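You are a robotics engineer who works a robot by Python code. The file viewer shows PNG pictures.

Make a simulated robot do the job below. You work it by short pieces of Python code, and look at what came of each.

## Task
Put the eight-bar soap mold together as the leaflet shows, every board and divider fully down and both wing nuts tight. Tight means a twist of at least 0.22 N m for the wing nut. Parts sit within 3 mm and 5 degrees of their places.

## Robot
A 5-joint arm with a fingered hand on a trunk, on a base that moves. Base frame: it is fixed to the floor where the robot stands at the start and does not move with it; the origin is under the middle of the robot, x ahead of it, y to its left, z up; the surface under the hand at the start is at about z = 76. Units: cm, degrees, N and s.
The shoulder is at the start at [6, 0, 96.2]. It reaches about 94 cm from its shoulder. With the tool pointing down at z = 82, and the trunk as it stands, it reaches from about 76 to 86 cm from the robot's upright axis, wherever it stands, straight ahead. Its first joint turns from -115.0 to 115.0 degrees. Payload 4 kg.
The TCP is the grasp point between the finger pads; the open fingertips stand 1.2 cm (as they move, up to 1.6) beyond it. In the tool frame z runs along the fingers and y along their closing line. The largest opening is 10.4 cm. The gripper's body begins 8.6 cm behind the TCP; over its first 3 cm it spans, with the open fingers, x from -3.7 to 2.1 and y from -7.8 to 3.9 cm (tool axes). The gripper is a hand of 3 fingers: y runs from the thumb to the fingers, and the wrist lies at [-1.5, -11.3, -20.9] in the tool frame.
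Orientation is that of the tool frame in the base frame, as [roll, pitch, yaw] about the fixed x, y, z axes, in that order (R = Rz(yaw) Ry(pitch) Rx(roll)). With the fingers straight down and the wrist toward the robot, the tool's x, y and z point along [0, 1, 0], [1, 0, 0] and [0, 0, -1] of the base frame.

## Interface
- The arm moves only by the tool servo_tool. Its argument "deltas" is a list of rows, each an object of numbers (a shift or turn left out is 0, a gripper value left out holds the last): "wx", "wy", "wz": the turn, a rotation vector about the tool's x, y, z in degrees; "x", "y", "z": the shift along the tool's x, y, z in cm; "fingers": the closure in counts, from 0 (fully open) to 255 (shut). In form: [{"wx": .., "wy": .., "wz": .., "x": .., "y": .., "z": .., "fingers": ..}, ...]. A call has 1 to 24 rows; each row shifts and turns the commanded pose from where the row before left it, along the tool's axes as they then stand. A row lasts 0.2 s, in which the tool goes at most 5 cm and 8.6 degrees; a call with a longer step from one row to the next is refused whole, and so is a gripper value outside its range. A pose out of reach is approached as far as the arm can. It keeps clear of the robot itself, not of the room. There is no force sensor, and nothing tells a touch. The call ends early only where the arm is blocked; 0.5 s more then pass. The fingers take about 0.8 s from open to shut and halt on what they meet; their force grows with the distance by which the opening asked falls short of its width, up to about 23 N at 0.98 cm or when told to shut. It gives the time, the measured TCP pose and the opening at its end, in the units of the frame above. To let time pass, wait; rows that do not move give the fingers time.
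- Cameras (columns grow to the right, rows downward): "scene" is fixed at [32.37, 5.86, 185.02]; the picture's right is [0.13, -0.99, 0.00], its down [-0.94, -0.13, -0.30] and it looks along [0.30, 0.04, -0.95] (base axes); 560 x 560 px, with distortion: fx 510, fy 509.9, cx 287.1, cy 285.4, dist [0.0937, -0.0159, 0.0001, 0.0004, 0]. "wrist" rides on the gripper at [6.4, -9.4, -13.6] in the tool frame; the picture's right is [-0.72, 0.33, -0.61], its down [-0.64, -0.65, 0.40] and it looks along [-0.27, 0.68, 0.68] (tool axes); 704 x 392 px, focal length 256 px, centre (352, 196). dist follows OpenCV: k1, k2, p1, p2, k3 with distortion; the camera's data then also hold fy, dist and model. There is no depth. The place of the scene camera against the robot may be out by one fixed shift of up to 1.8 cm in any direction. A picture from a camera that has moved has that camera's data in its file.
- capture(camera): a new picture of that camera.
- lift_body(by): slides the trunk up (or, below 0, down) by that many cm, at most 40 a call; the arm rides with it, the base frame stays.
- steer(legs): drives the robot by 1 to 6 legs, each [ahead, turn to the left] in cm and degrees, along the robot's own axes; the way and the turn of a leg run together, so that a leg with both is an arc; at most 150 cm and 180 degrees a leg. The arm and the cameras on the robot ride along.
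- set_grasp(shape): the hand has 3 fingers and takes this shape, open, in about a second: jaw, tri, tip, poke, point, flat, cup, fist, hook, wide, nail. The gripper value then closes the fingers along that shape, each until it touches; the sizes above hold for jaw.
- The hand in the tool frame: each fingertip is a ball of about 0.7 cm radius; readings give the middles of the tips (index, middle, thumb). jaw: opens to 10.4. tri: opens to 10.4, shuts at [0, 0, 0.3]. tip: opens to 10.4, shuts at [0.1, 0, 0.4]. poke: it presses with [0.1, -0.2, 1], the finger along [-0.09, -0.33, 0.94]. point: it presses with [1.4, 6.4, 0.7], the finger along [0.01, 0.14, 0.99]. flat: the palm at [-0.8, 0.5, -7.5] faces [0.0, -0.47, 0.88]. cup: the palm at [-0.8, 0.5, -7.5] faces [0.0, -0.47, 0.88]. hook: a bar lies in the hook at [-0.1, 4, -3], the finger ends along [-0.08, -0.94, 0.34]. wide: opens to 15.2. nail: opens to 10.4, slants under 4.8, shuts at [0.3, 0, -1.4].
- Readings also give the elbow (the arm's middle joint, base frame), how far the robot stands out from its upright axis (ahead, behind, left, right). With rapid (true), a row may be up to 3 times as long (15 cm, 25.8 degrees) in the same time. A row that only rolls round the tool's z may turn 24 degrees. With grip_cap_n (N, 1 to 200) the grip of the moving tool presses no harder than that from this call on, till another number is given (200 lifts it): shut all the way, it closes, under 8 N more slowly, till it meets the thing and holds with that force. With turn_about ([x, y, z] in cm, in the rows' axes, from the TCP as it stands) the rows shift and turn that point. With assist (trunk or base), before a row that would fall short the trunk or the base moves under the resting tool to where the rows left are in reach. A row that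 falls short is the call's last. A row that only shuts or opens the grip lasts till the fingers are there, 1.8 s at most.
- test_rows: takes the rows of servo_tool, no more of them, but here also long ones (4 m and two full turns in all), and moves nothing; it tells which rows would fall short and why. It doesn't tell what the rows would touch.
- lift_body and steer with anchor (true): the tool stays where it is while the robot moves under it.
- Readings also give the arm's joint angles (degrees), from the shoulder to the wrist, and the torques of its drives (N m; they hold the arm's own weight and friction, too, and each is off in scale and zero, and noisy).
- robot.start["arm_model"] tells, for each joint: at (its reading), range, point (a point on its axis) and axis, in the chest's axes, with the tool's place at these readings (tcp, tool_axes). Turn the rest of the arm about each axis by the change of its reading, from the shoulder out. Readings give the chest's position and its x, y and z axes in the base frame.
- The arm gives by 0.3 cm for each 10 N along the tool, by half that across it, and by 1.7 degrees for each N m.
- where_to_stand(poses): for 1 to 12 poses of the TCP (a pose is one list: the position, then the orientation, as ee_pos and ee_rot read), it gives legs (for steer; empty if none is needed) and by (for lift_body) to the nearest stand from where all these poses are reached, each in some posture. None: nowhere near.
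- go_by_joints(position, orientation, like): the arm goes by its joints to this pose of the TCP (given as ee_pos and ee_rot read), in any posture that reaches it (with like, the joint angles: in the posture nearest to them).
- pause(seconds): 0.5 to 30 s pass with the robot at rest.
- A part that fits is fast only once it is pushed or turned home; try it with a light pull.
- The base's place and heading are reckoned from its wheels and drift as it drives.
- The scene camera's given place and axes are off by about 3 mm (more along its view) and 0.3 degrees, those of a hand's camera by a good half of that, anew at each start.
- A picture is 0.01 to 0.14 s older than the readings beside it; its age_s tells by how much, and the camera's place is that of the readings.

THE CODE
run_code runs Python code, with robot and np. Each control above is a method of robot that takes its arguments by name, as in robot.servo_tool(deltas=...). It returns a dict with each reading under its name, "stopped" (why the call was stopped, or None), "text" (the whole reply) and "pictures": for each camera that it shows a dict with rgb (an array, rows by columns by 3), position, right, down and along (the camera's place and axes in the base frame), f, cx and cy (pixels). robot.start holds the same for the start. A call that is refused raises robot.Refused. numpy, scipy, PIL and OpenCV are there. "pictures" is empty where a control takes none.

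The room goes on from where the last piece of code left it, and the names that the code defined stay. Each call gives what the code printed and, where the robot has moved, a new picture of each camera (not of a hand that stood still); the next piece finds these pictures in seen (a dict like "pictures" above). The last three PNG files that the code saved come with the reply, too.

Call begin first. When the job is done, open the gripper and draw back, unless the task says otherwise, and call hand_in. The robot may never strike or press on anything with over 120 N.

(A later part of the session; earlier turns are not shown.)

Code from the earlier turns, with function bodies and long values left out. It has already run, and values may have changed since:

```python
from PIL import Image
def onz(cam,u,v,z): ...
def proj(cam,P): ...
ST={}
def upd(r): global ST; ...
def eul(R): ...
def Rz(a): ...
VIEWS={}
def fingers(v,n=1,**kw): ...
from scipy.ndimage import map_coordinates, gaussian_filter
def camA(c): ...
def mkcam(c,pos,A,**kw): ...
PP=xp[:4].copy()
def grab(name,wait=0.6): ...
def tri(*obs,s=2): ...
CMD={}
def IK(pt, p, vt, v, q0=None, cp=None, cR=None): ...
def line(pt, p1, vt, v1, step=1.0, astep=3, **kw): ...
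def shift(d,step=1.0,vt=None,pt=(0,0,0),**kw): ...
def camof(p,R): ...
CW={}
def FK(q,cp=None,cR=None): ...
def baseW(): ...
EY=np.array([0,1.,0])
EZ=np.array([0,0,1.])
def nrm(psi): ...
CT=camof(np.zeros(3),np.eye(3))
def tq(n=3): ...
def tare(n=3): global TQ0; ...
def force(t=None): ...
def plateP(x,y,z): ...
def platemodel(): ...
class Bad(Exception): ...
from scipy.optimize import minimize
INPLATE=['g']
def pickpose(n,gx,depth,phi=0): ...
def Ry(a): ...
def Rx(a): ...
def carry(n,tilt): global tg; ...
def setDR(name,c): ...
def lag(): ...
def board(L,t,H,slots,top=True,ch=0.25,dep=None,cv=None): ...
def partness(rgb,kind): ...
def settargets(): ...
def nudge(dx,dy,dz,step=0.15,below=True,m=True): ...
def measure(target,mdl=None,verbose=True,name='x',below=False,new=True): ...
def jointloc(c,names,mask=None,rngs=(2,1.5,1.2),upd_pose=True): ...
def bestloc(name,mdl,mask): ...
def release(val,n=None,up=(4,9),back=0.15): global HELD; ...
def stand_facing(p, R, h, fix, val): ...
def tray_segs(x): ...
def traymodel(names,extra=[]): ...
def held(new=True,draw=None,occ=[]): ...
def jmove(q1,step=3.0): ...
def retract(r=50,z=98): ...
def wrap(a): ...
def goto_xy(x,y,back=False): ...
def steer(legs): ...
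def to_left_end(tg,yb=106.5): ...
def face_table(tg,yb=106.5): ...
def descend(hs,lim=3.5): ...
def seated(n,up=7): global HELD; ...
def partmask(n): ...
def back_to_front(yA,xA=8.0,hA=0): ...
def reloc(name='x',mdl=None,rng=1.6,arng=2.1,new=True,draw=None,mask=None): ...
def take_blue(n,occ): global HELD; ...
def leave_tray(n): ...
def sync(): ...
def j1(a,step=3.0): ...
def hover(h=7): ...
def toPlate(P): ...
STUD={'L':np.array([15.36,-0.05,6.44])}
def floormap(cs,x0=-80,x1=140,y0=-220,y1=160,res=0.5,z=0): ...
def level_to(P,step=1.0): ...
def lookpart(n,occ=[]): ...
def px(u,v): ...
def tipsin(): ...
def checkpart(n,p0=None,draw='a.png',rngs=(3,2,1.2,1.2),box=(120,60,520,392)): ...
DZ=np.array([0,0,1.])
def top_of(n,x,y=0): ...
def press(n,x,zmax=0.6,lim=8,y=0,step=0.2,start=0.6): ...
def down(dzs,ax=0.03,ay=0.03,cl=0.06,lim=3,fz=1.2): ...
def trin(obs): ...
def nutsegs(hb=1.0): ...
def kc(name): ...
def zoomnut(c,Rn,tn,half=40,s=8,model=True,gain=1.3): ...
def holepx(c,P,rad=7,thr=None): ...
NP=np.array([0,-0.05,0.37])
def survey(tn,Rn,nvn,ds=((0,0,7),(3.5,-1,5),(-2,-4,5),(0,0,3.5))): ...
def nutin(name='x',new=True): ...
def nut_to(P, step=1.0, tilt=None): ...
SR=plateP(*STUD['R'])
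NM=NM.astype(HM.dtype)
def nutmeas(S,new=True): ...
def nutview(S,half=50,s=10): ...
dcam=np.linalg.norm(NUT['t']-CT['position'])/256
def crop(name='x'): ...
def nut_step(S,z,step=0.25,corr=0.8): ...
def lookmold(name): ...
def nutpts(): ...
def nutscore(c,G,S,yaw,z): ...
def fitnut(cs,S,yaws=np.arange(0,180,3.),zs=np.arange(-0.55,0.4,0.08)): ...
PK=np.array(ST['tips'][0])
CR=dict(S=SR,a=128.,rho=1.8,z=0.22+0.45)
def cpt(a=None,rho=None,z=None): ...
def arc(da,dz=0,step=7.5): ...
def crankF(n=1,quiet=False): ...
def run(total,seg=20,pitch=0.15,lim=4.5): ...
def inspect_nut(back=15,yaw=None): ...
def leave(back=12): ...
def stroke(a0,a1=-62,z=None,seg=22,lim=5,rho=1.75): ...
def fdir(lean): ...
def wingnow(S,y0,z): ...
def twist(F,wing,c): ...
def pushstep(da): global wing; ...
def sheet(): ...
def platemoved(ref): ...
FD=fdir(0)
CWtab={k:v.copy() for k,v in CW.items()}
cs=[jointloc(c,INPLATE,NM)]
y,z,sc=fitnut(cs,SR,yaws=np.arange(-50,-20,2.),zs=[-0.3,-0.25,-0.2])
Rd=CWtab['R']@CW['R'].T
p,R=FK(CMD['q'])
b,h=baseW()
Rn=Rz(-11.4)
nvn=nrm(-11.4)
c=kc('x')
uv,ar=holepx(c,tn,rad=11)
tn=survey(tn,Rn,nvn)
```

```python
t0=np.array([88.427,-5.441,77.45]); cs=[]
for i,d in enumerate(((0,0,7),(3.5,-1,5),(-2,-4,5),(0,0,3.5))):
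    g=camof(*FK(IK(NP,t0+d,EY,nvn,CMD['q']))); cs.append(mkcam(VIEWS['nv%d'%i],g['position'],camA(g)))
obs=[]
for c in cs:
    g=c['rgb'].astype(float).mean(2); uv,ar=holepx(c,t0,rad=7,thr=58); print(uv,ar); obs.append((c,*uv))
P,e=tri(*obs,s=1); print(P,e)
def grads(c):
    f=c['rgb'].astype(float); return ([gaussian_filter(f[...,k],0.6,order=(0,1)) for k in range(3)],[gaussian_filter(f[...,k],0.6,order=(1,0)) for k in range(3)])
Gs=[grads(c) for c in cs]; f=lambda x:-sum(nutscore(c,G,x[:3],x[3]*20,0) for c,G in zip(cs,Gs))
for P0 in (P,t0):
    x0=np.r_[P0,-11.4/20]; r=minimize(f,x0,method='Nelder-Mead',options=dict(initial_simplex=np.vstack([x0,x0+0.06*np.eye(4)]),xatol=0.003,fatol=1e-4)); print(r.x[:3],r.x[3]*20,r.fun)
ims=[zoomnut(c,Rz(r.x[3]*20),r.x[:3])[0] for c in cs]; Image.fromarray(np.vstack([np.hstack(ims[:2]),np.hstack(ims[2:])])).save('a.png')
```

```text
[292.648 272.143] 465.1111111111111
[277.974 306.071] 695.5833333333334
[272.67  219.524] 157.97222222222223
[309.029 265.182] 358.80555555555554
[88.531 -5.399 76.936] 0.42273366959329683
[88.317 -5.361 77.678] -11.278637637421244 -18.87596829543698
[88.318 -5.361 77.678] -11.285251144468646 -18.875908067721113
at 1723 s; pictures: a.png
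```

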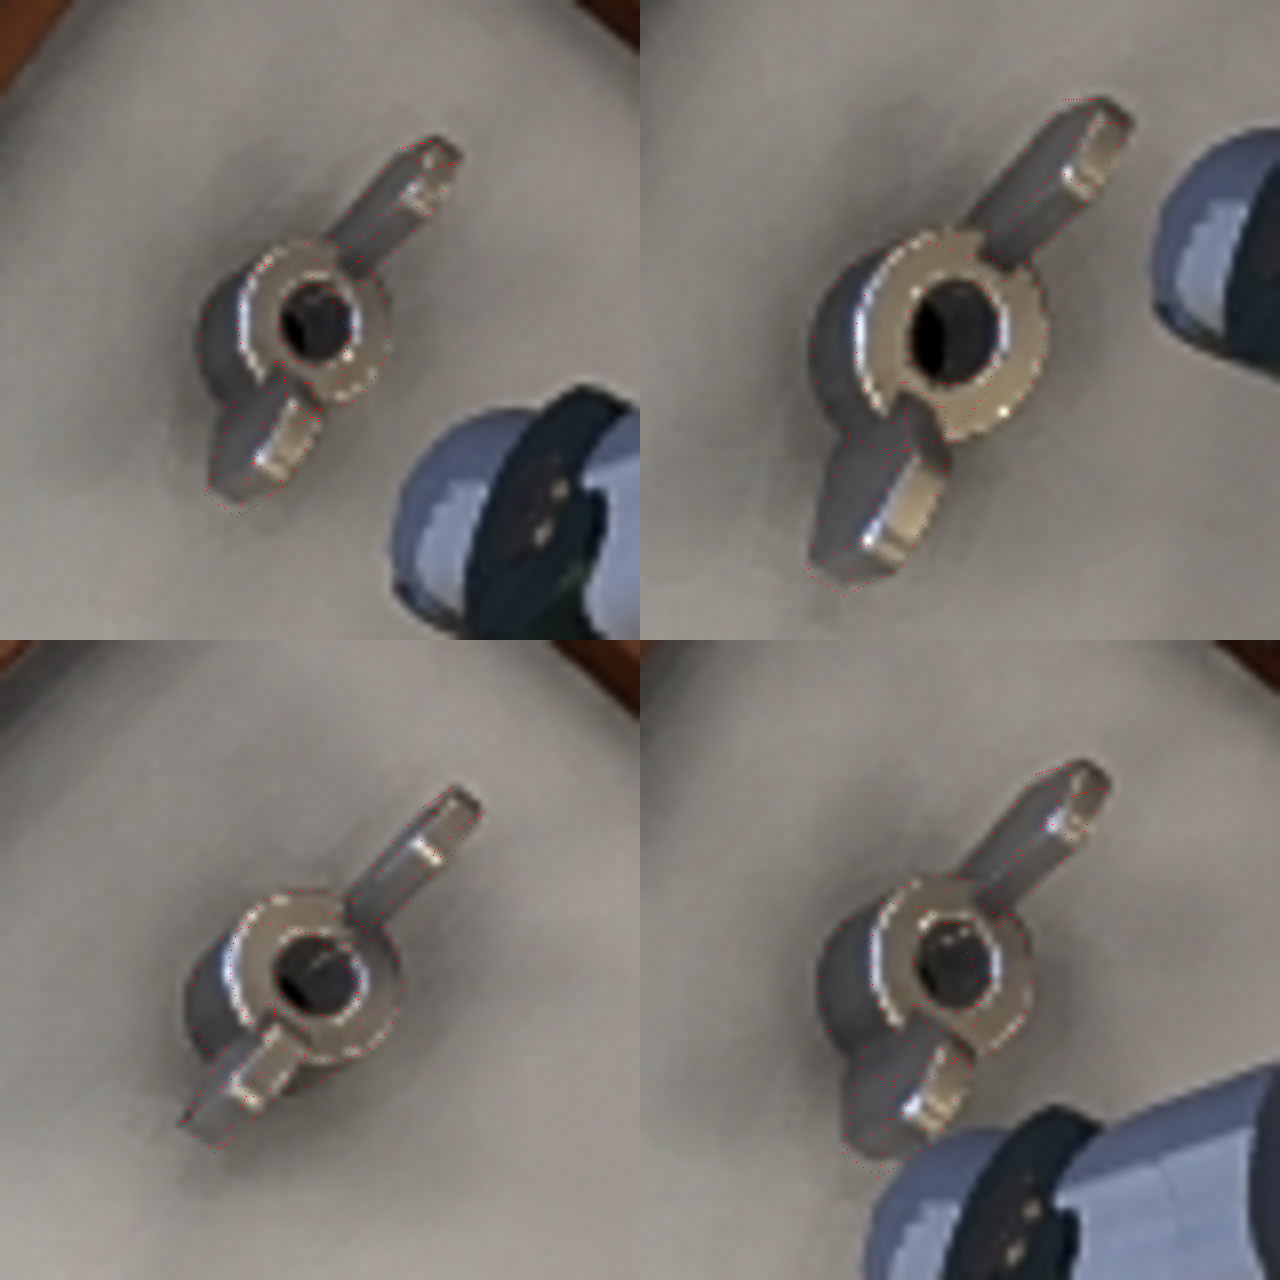

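```python
tn=np.array([88.34,-5.38,77.63])
for i,d in enumerate(((6.5,-6.5,7),(-7,-1.5,3.2))):
    line(NP,tn+d,EY,nvn,step=1.2); grab('nw%d'%i); cs.append(kc('nw%d'%i)); Gs.append(grads(cs[-1]))
x0=np.r_[tn,-11.4/20]; r=minimize(f,x0,method='Nelder-Mead',options=dict(initial_simplex=np.vstack([x0,x0+0.06*np.eye(4)]),xatol=0.003,fatol=1e-4)); print(r.x[:3],r.x[3]*20,r.fun)
tn=r.x[:3].copy(); Rn=Rz(r.x[3]*20); nvn=nrm(r.x[3]*20)
ims=[zoomnut(c,Rn,tn)[0] for c in cs[-2:]]
line(NP,tn+[0,0,3.2],EY,nvn,step=1); line(NP,tn+[0,0,2.6],EY,nvn,step=0.5); tare(2)
for h in (1.7,1.0,0.45):
    line(NP,tn+[0,0,h],EY,nvn,step=0.35); F=force(tq(1)); print(h,F); assert np.linalg.norm(F)<2.5
grab('x'); c=kc('x'); ims.append(zoomnut(c,Rn,tn)[0]); ims.append(zoomnut(c,Rn,tn,half=64,s=5)[0]); print(ST['tips'][[0,2]].tolist())
Image.fromarray(np.vstack([np.hstack(ims[:2]),np.hstack(ims[2:])])).save('a.png')
```

```text
[88.36  -5.405 77.565] -11.631780242831638 -25.628726729056524
1.7 [ 0.413 -0.054 -0.521]
1.0 [ 0.18  -0.081 -0.242]
0.45 [ 0.277 -0.004 -0.376]
[[0.08, 3.54, 0.4], [-0.03, -3.56, 0.29]]
at 1738 s; pictures: scene, wrist, a.png
```

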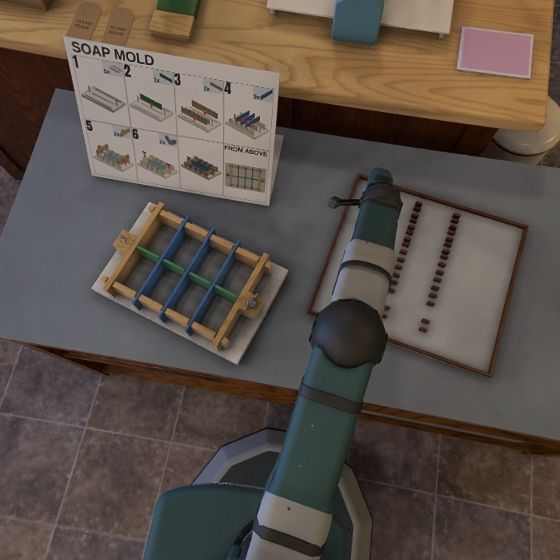

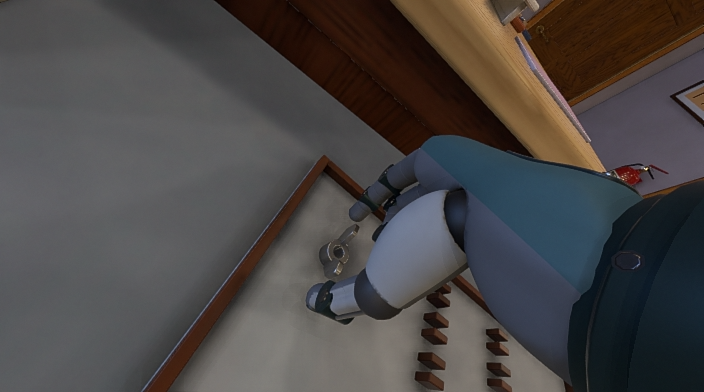

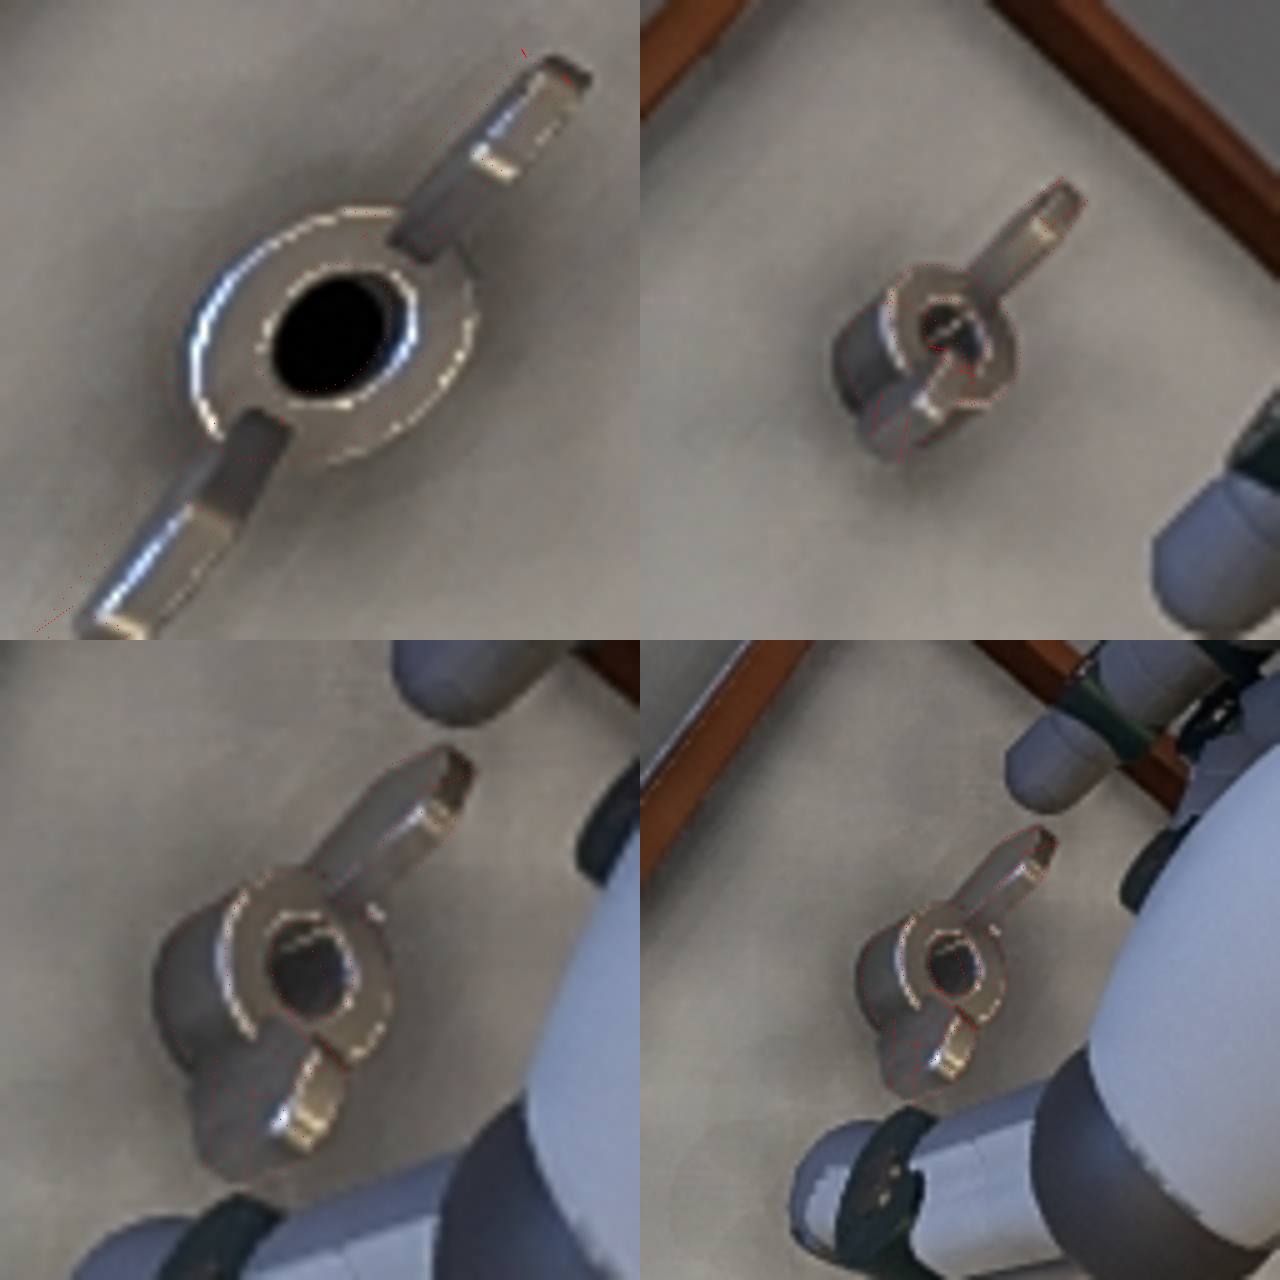

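```python
line(NP,tn+Rn@[0.05,0.06,0.45],EY,nvn,step=0.3); fingers(255,3,grip_cap_n=5); print(ST['w'],ST['tips'].tolist())
grab('x'); c=kc('x'); G=grads(c); f2=lambda x:-nutscore(c,G,np.r_[x[:2],tn[2]],x[2]*20,0)
best=None
for dx in (-0.2,0,0.2):
    x0=np.r_[(tn+Rn@[dx,0.05,0])[:2],-11.6/20]; r=minimize(f2,x0,method='Nelder-Mead',options=dict(initial_simplex=np.vstack([x0,x0+0.05*np.eye(3)]),xatol=0.003,fatol=1e-4)); print(Rn.T@(np.r_[r.x[:2],tn[2]]-tn),r.x[2]*20,r.fun)
    if best is None or r.fun<best.fun: best=r
t2_=np.r_[best.x[:2],tn[2]]; p,R=FK(CMD['q']); NUT=dict(R=R.T@Rz(best.x[2]*20),t=R.T@(t2_-p)); print(NUT['t'])
ims=[nutin()]
shift([0,0,0.5],vt=EY,step=0.25); ims.append(nutin()); shift([0,0,1.0],vt=EY,step=0.4); ims.append(nutin())
shift([0,-1.5,0.3],vt=EY,step=1.5); shift([0,1.5,-0.3],vt=EY,step=1.5); upd(robot.pause(seconds=2)); ims.append(nutin())
Image.fromarray(np.vstack([np.hstack(ims[:2]),np.hstack(ims[2:])])).save('a.png')
```

```text
3.81 [[-0.04, 2.56, 0.35], [-0.86, -0.47, -5.45], [-0.05, -2.68, 0.33]]
[-0.24   0.077  0.   ] -10.264082183077416 -3.1579395533850683
[0.13  0.038 0.   ] -10.868178122908043 -4.2432374060405165
[0.13  0.038 0.   ] -10.829248859293322 -4.24323159711951
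[-0.033  0.03   0.819]
hole px [339.019 250.685] model [339.164 250.765] 83.1 w 3.81
hole px [338.928 250.598] model [339.164 250.765] 78.6 w 3.81
hole px [338.917 250.624] model [339.164 250.765] 79.1 w 3.81
hole px [338.118 250.919] model [339.164 250.765] 83.3 w 3.55
at 1749 s; pictures: scene, wrist, a.png
```

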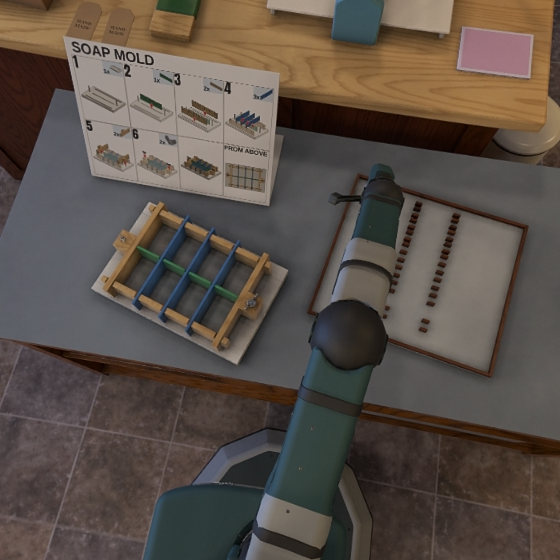

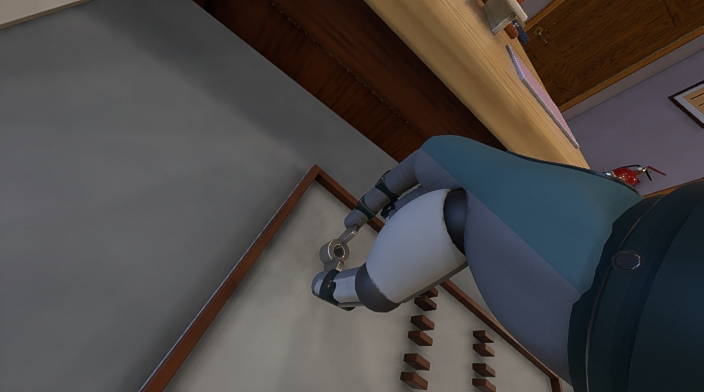

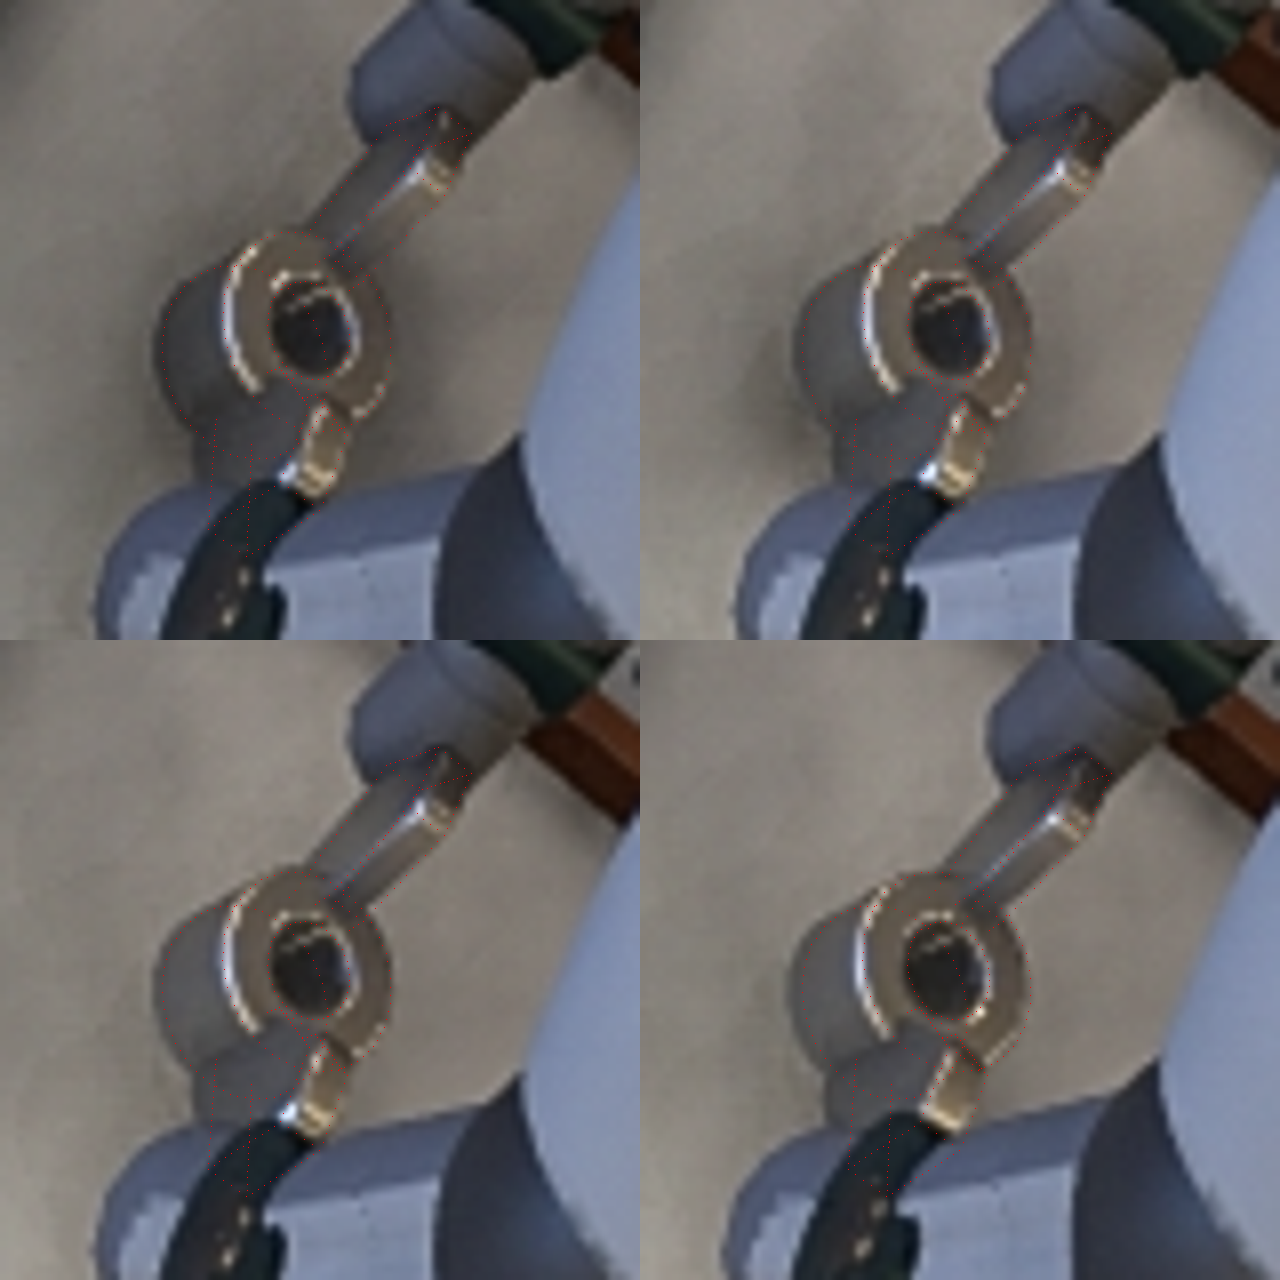

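```python
ims=[]
for i in range(4):
    shift([-1.5,-1.0,0],vt=NUT['R'][:,2],step=0.6); upd(robot.pause(seconds=1)); ims.append(nutin()); print(ST['tips'][[0,2]].tolist())
Image.fromarray(np.vstack([np.hstack(ims[:2]),np.hstack(ims[2:])])).save('a.png')
```

```text
hole px [338.246 250.947] model [339.164 250.765] 82.1 w 3.55
[[-0.04, 2.56, 0.35], [-0.05, -2.8, 0.31]]
hole px [338.262 250.919] model [339.164 250.765] 82.0 w 3.55
[[-0.04, 2.56, 0.35], [-0.05, -2.8, 0.31]]
hole px [338.268 250.834] model [339.164 250.765] 82.9 w 3.55
[[-0.04, 2.56, 0.35], [-0.05, -2.8, 0.31]]
hole px [338.259 250.852] model [339.164 250.765] 82.0 w 3.55
[[-0.04, 2.56, 0.35], [-0.05, -2.8, 0.31]]
at 1760 s; pictures: scene, wrist, a.png
```

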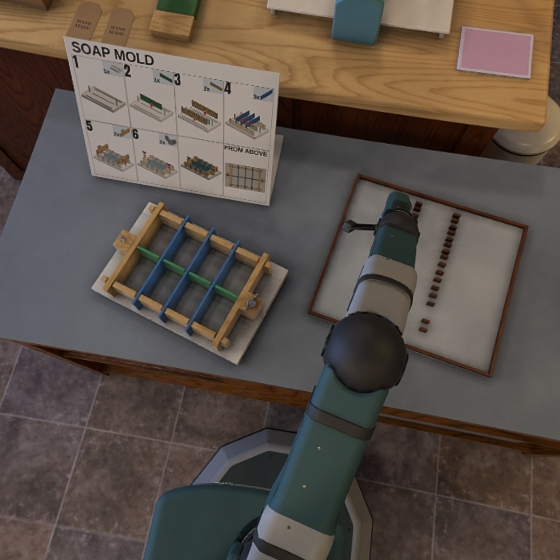

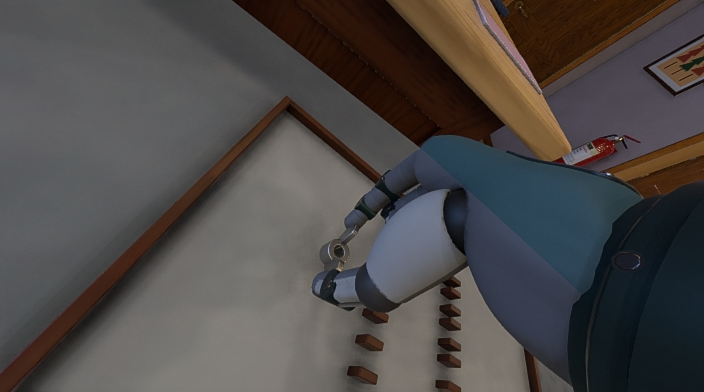

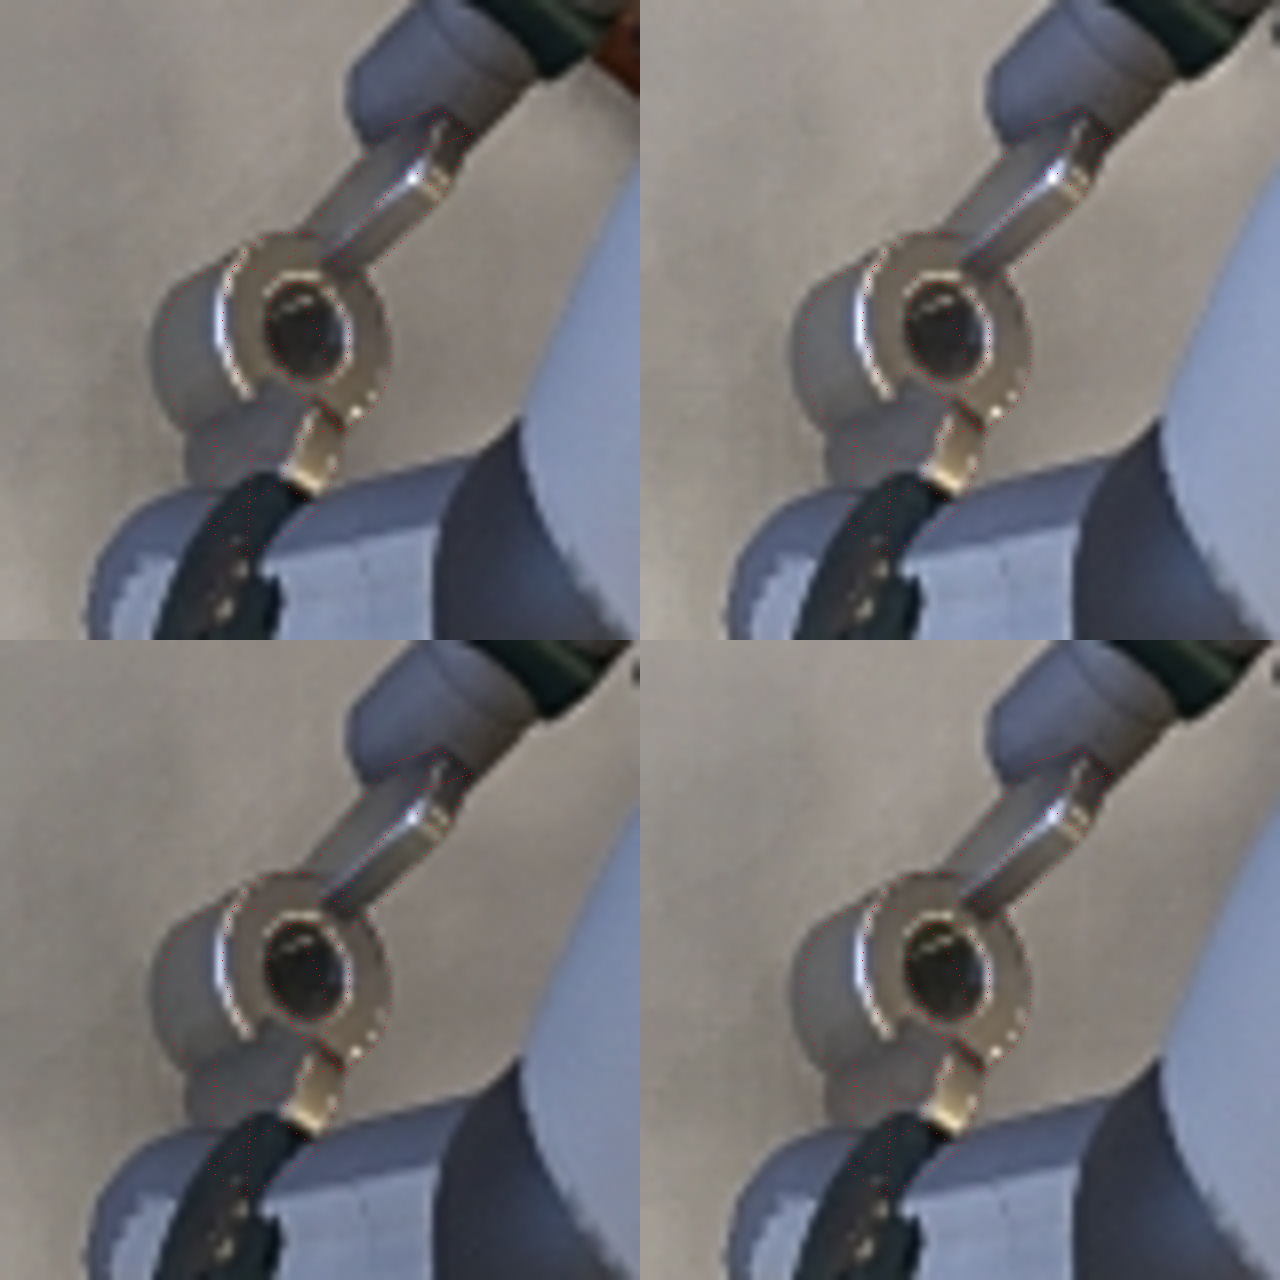

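```python
NUT['t']=NUT['t']+dcam*(-0.75*np.array(CT['right'])+0.25*np.array(CT['down'])); SL=plateP(*STUD['L'])
nut_to([74,2,87.5],1.0); nutin(); nut_to([70,28,87.5],1.1); nutin(); nut_to(SL+[0,0,2.0],1.0); im=nutin(); print(CMD['q'])
try: nutmeas(SL,new=False); nutview(SL)
except Bad as ex: print(ex)
```

```text
hole px [338.326 250.91 ] model [338.389 251.024] 81.3 w 3.55
hole px [337.918 250.468] model [338.389 251.024] 93.7 w 3.55
hole px [338.137 250.384] model [338.389 251.024] 90.5 w 3.55
[-36.386  42.179   0.     86.136   0.     14.67    2.27 ]
reloc coarse [ 0.05 -0.    0.  ] dp [-0.077 -0.061  0.019] drot [ 0.468 -0.145 -0.147] n 642 med 0.258 base [9.719 5.69 ] -0.94 DRz 0.07
bottom - stud tip [-0.027 -0.02   2.03 ] tilt [ 0.12 -0.39]
at 1774 s; pictures: scene, wrist, a.png
```

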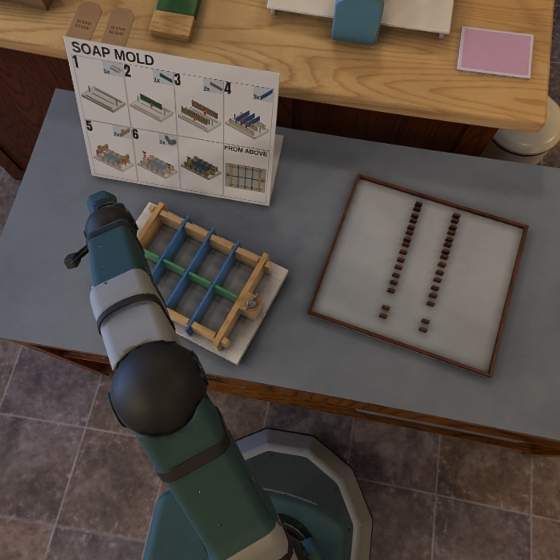

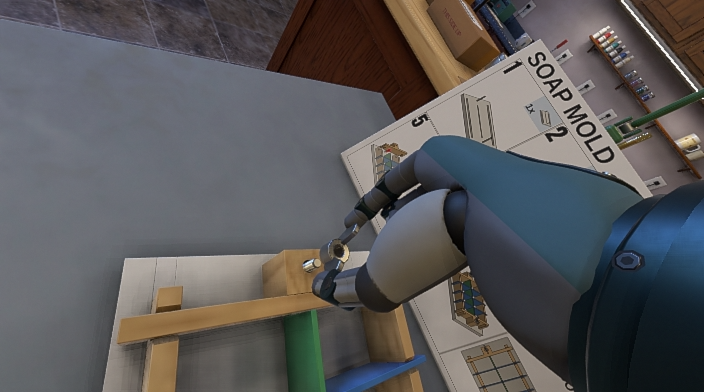

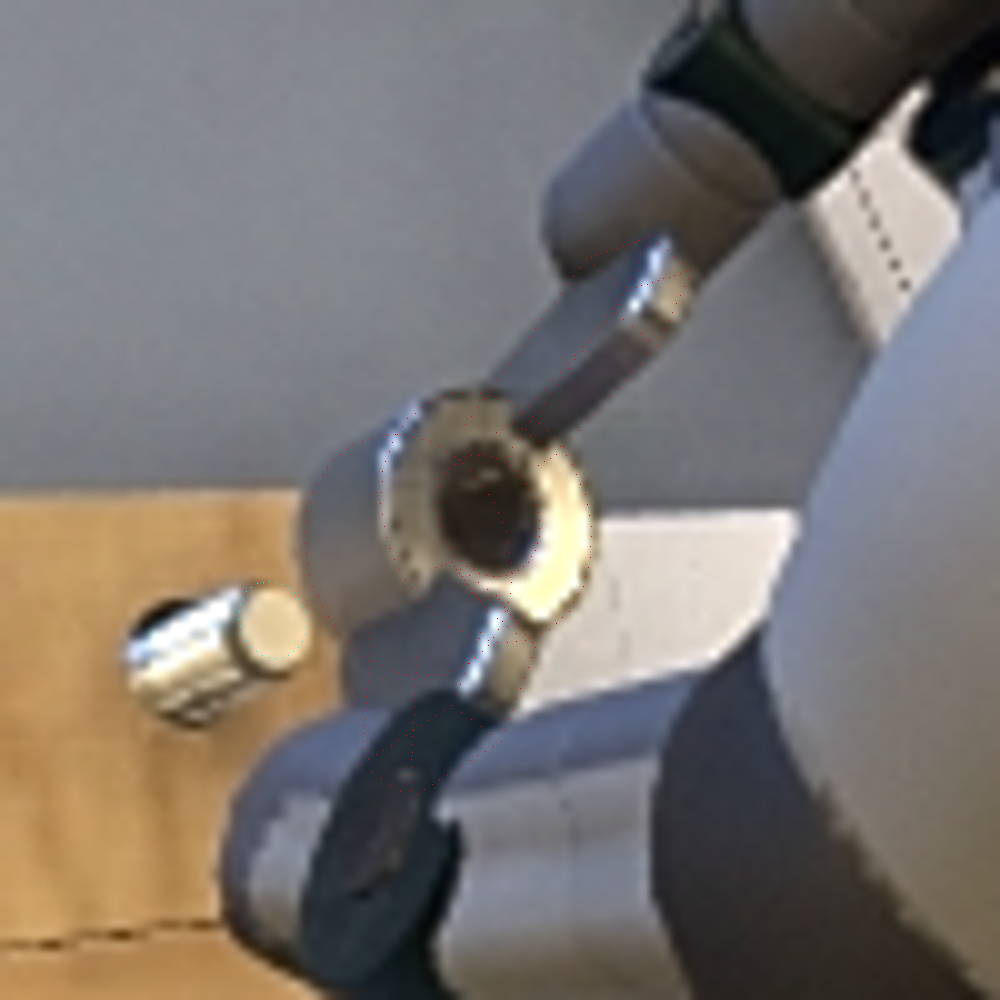

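```python
import inspect
nut_to(SL+[0,0,1.0],0.5); nutmeas(SL); tare(2)
```

```text
reloc coarse [ 0.15 -0.25  0.2 ] dp [0.035 0.046 0.021] drot [0.366 0.119 0.091] n 627 med 0.176 base [9.818 5.642] -0.85 DRz 0.20
bottom - stud tip [0.039 0.07  1.011] tilt [ 0.17 -0.29]
at 1777 s; pictures: scene, wrist
```

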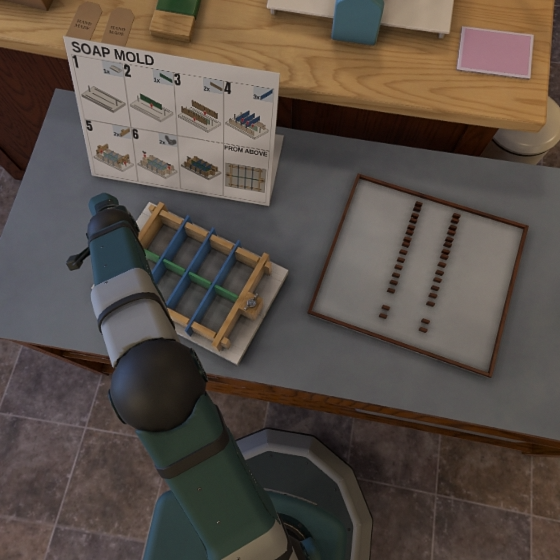

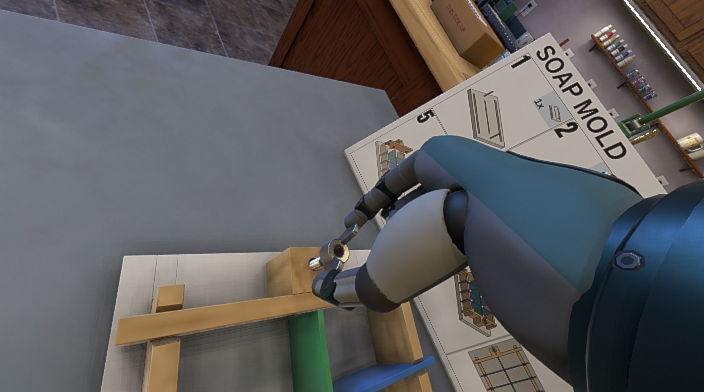

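```python
nut_step(SL,0.55,corr=0.5); nutview(SL,half=36,s=12)
```

```text
reloc coarse [-0.15 -0.1   0.2 ] dp [ 0.067 -0.007 -0.004] drot [ 0.235  0.165 -0.019] n 620 med 0.152 base [9.872 5.654] -0.87 DRz 0.10
bottom - stud tip [0.085 0.012 0.559] tilt [ 0.23 -0.23]
   want 0.55 F [ 0.194  0.128 -0.304] w 3.55 [[-0.04, 2.56, 0.35], [-0.05, -2.8, 0.31]]
at 1779 s; pictures: scene, wrist, a.png
```

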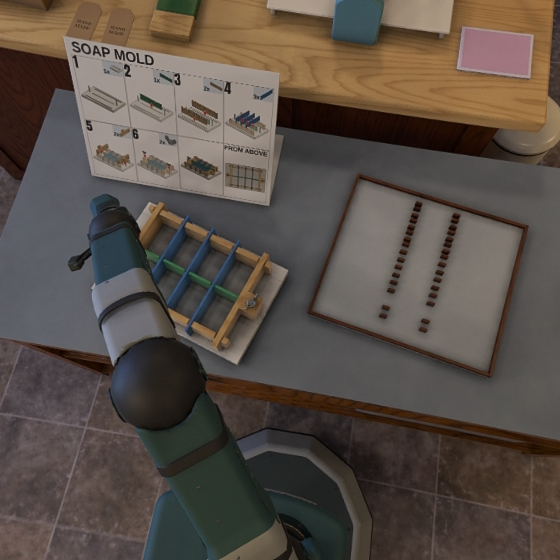

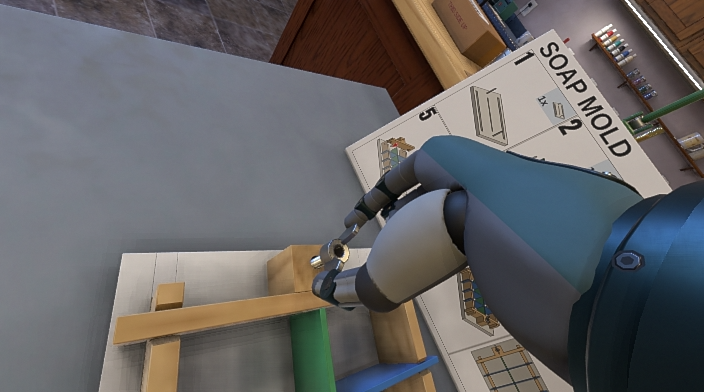

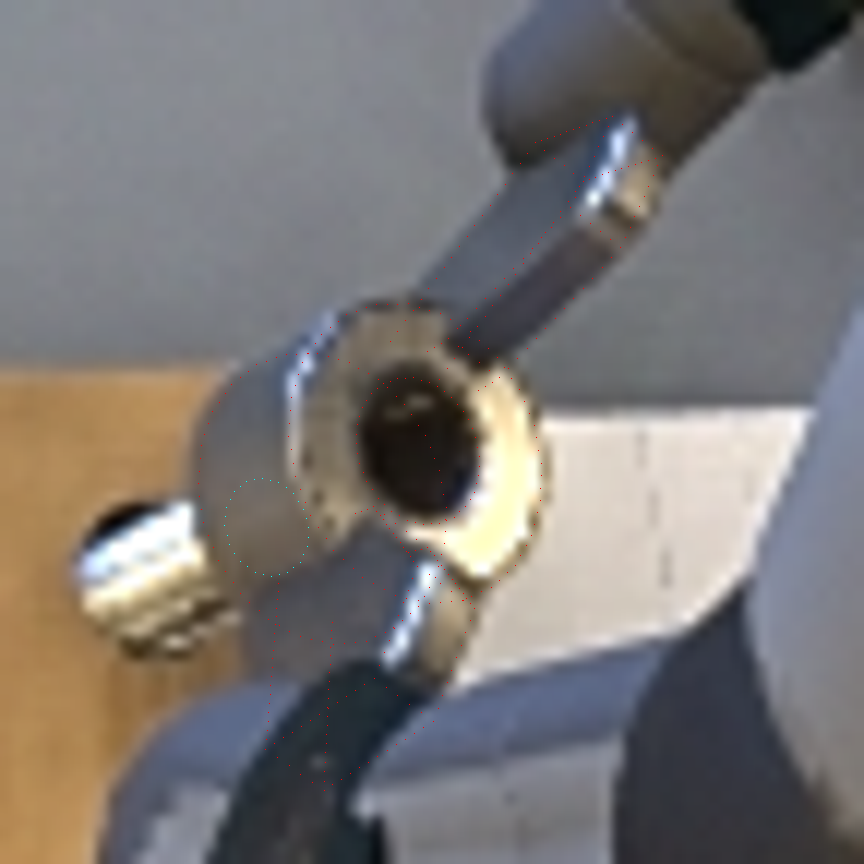

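```python
for z in (0.3,0.12,0.0,-0.12):
    e,F=nut_step(SL,z,corr=0.5)
    if F[2]>1.8 or abs(F[2])>2.5: print('contact'); break
nutview(SL,half=36,s=12); nutin(new=False);
```

```text
reloc coarse [-0.   -0.05  0.  ] dp [-0.047  0.035 -0.02 ] drot [0.235 0.224 0.004] n 622 med 0.172 base [9.828 5.686] -0.87 DRz 0.14
bottom - stud tip [-0.013  0.04   0.279] tilt [ 0.23 -0.26]
   want 0.3 F [ 0.073  0.015 -0.093] w 3.55 [[-0.04, 2.56, 0.35], [-0.05, -2.8, 0.31]]
reloc coarse [ 0.15 -0.    0.  ] dp [-0.001  0.034 -0.03 ] drot [0.26  0.229 0.033] n 611 med 0.186 base [9.85  5.685] -0.83 DRz 0.17
bottom - stud tip [-0.008  0.065  0.08 ] tilt [ 0.24 -0.21]
   want 0.12 F [-0.235 -0.064  0.18 ] w 3.55 [[-0.04, 2.56, 0.35], [-0.05, -2.8, 0.31]]
reloc coarse [ 0.05 -0.1   0.  ] dp [ 0.02  -0.039  0.046] drot [0.182 0.212 0.005] n 614 med 0.165 base [9.873 5.641] -0.83 DRz 0.15
bottom - stud tip [ 0.014 -0.026  0.061] tilt [ 0.2  -0.22]
   want 0.0 F [ 0.086  0.051 -0.09 ] w 3.55 [[-0.04, 2.56, 0.35], [-0.05, -2.8, 0.31]]
reloc coarse [ 0.2 -0.1  0. ] dp [-0.017 -0.016  0.001] drot [ 0.204  0.199 -0.008] n 619 med 0.172 base [9.85  5.633] -0.84 DRz 0.08
bottom - stud tip [-0.009 -0.015 -0.129] tilt [ 0.19 -0.16]
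   want -0.12 F [-0.719 -0.407  0.075] w 3.55 [[-0.04, 2.56, 0.35], [-0.05, -2.8, 0.31]]
hole px [338.156 250.848] model [338.389 251.024] 74.4 w 3.55
at 1785 s; pictures: scene, wrist, a.png
```

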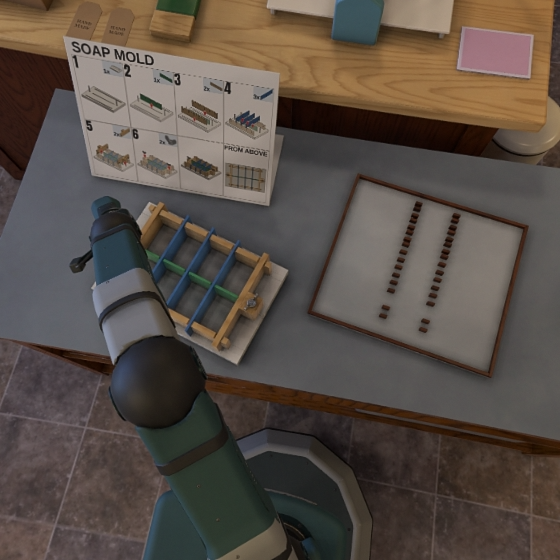

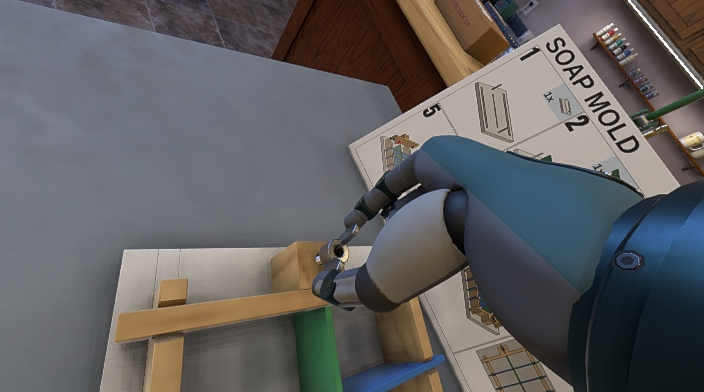

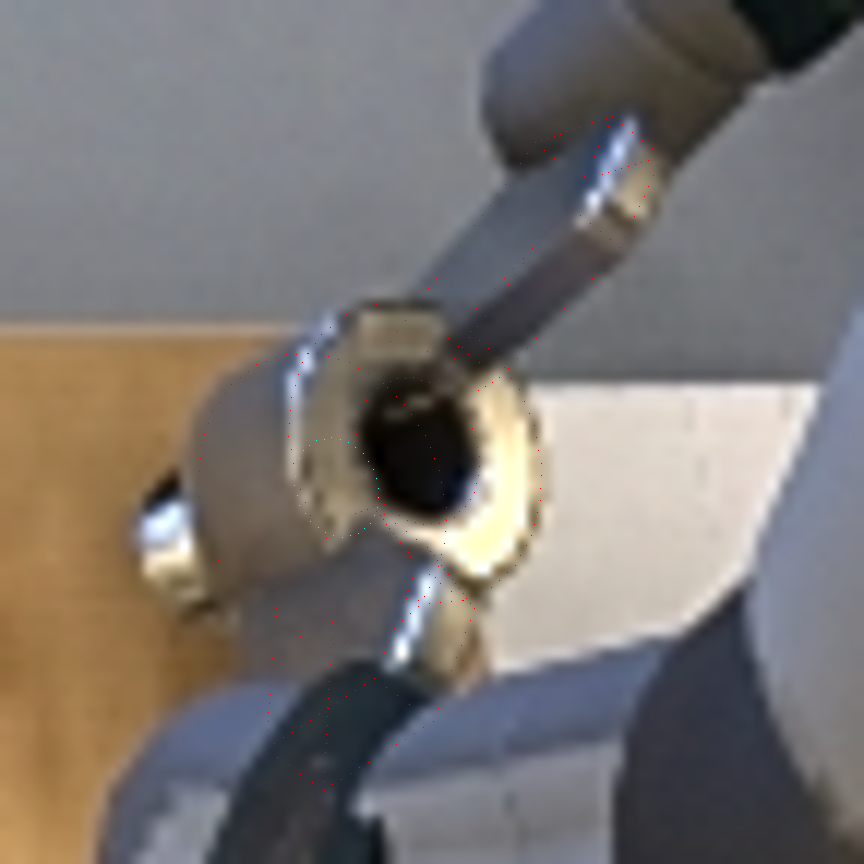

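```python
for z in (-0.3,-0.48,-0.64,-0.76):
    e,F=nut_step(SL,z,corr=0.3)
    if F[2]>1.8 or np.linalg.norm(F)>3.5: print('contact'); break
nutview(SL,half=36,s=12); nutin(new=False);
```

```text
reloc coarse [-0.2  0.2  0.6] dp [-0.015  0.012 -0.049] drot [ 0.166  0.192 -0.014] n 618 med 0.164 base [9.825 5.661] -0.85 DRz 0.10
bottom - stud tip [-0.028 -0.013 -0.334] tilt [ 0.12 -0.24]
   want -0.3 F [-0.733 -0.444  0.092] w 3.55 [[-0.04, 2.56, 0.35], [-0.05, -2.8, 0.31]]
reloc coarse [-0.1 -0.1  0.2] dp [-0.033 -0.015  0.031] drot [0.244 0.147 0.011] n 613 med 0.164 base [9.799 5.634] -0.84 DRz 0.04
bottom - stud tip [-0.042 -0.014 -0.459] tilt [ 0.17 -0.23]
   want -0.48 F [-0.971 -0.579 -0.132] w 3.55 [[-0.04, 2.56, 0.35], [-0.05, -2.8, 0.31]]
reloc coarse [ 0.05 -0.05  0.2 ] dp [ 0.013 -0.003  0.006] drot [ 0.234  0.115 -0.03 ] n 609 med 0.158 base [9.791 5.662] -0.87 DRz 0.13
bottom - stud tip [-0.02  -0.008 -0.637] tilt [ 0.08 -0.24]
   want -0.64 F [-2.212 -0.737 -0.117] w 3.6 [[0.05, 2.35, 0.43], [0.09, -2.86, 0.41]]
reloc coarse [ 0.05 -0.    0.  ] dp [-0.024  0.001  0.066] drot [0.261 0.078 0.029] n 626 med 0.175 base [9.787 5.633] -0.84 DRz 0.12
bottom - stud tip [-0.033 -0.01  -0.69 ] tilt [ 0.07 -0.28]
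   want -0.76 F [-1.029 -0.337  1.686] w 3.6 [[0.05, 2.35, 0.43], [0.09, -2.86, 0.41]]
hole px [338.41  250.812] model [338.389 251.024] 68.2 w 3.6
at 1792 s; pictures: scene, wrist, a.png
```

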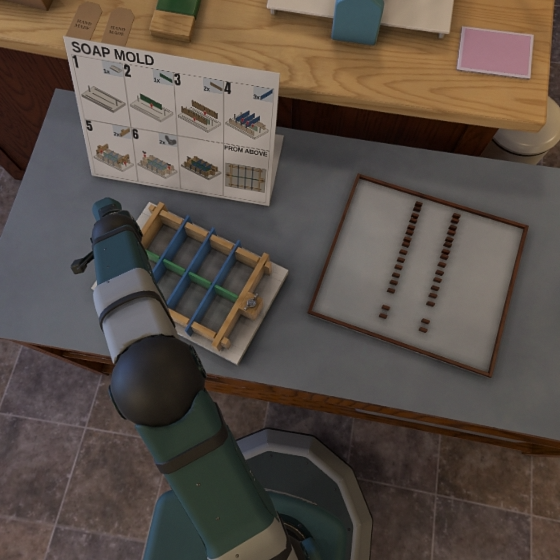

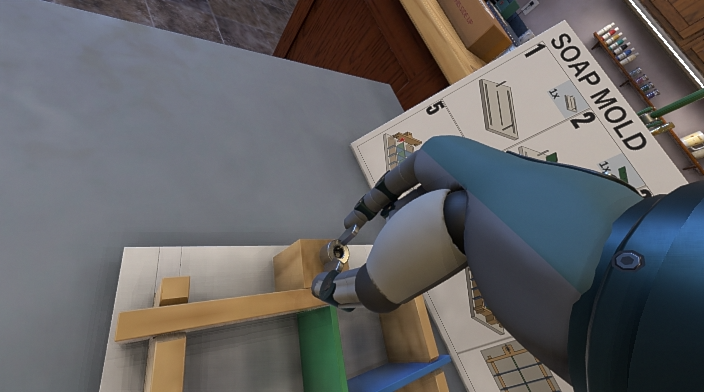

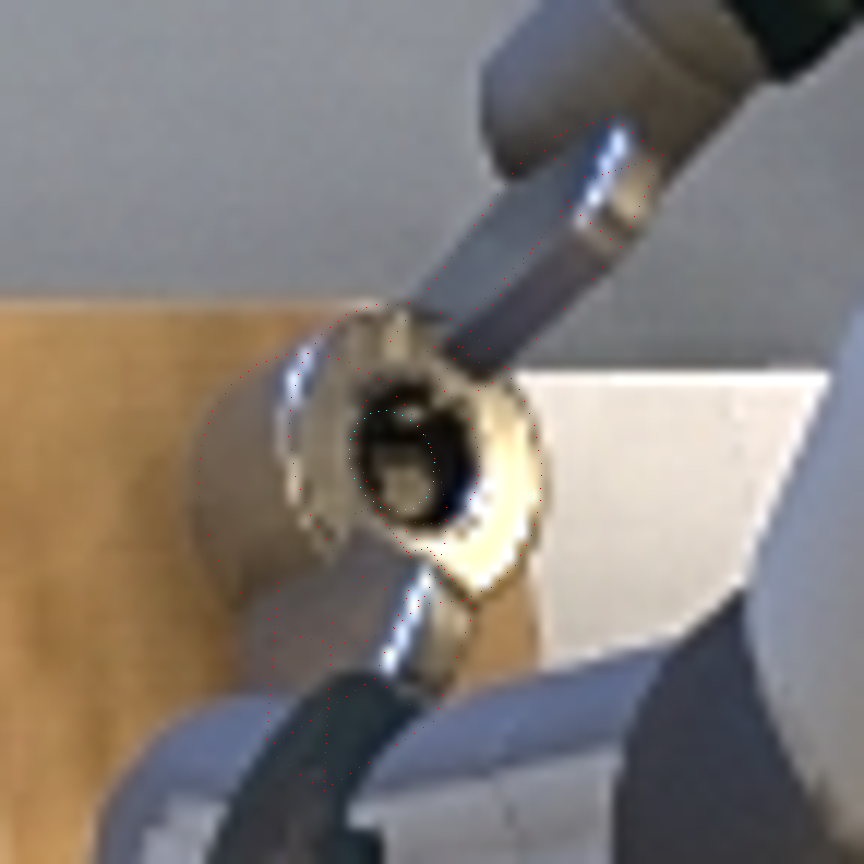

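```python
shift([0,0,-0.08],vt=NUT['R'][:,2],pt=NUT['t'],step=0.1); e=nutmeas(SL); F=force(tq(2)); print(F,ST['tips'][[0,2]].tolist())
nutview(SL,half=36,s=12); nutin(new=False);
```

```text
reloc coarse [ 0.05 -0.    0.  ] dp [-0.015 -0.001  0.052] drot [0.292 0.07  0.01 ] n 616 med 0.179 base [9.779 5.622] -0.83 DRz 0.07
bottom - stud tip [-0.05  -0.019 -0.707] tilt [ 0.07 -0.36]
[-0.316 -0.066  2.38 ] [[0.05, 2.35, 0.43], [-0.03, -2.88, 0.29]]
hole px [338.704 250.711] model [338.389 251.024] 72.5 w 3.61
at 1794 s; pictures: scene, wrist, a.png
```

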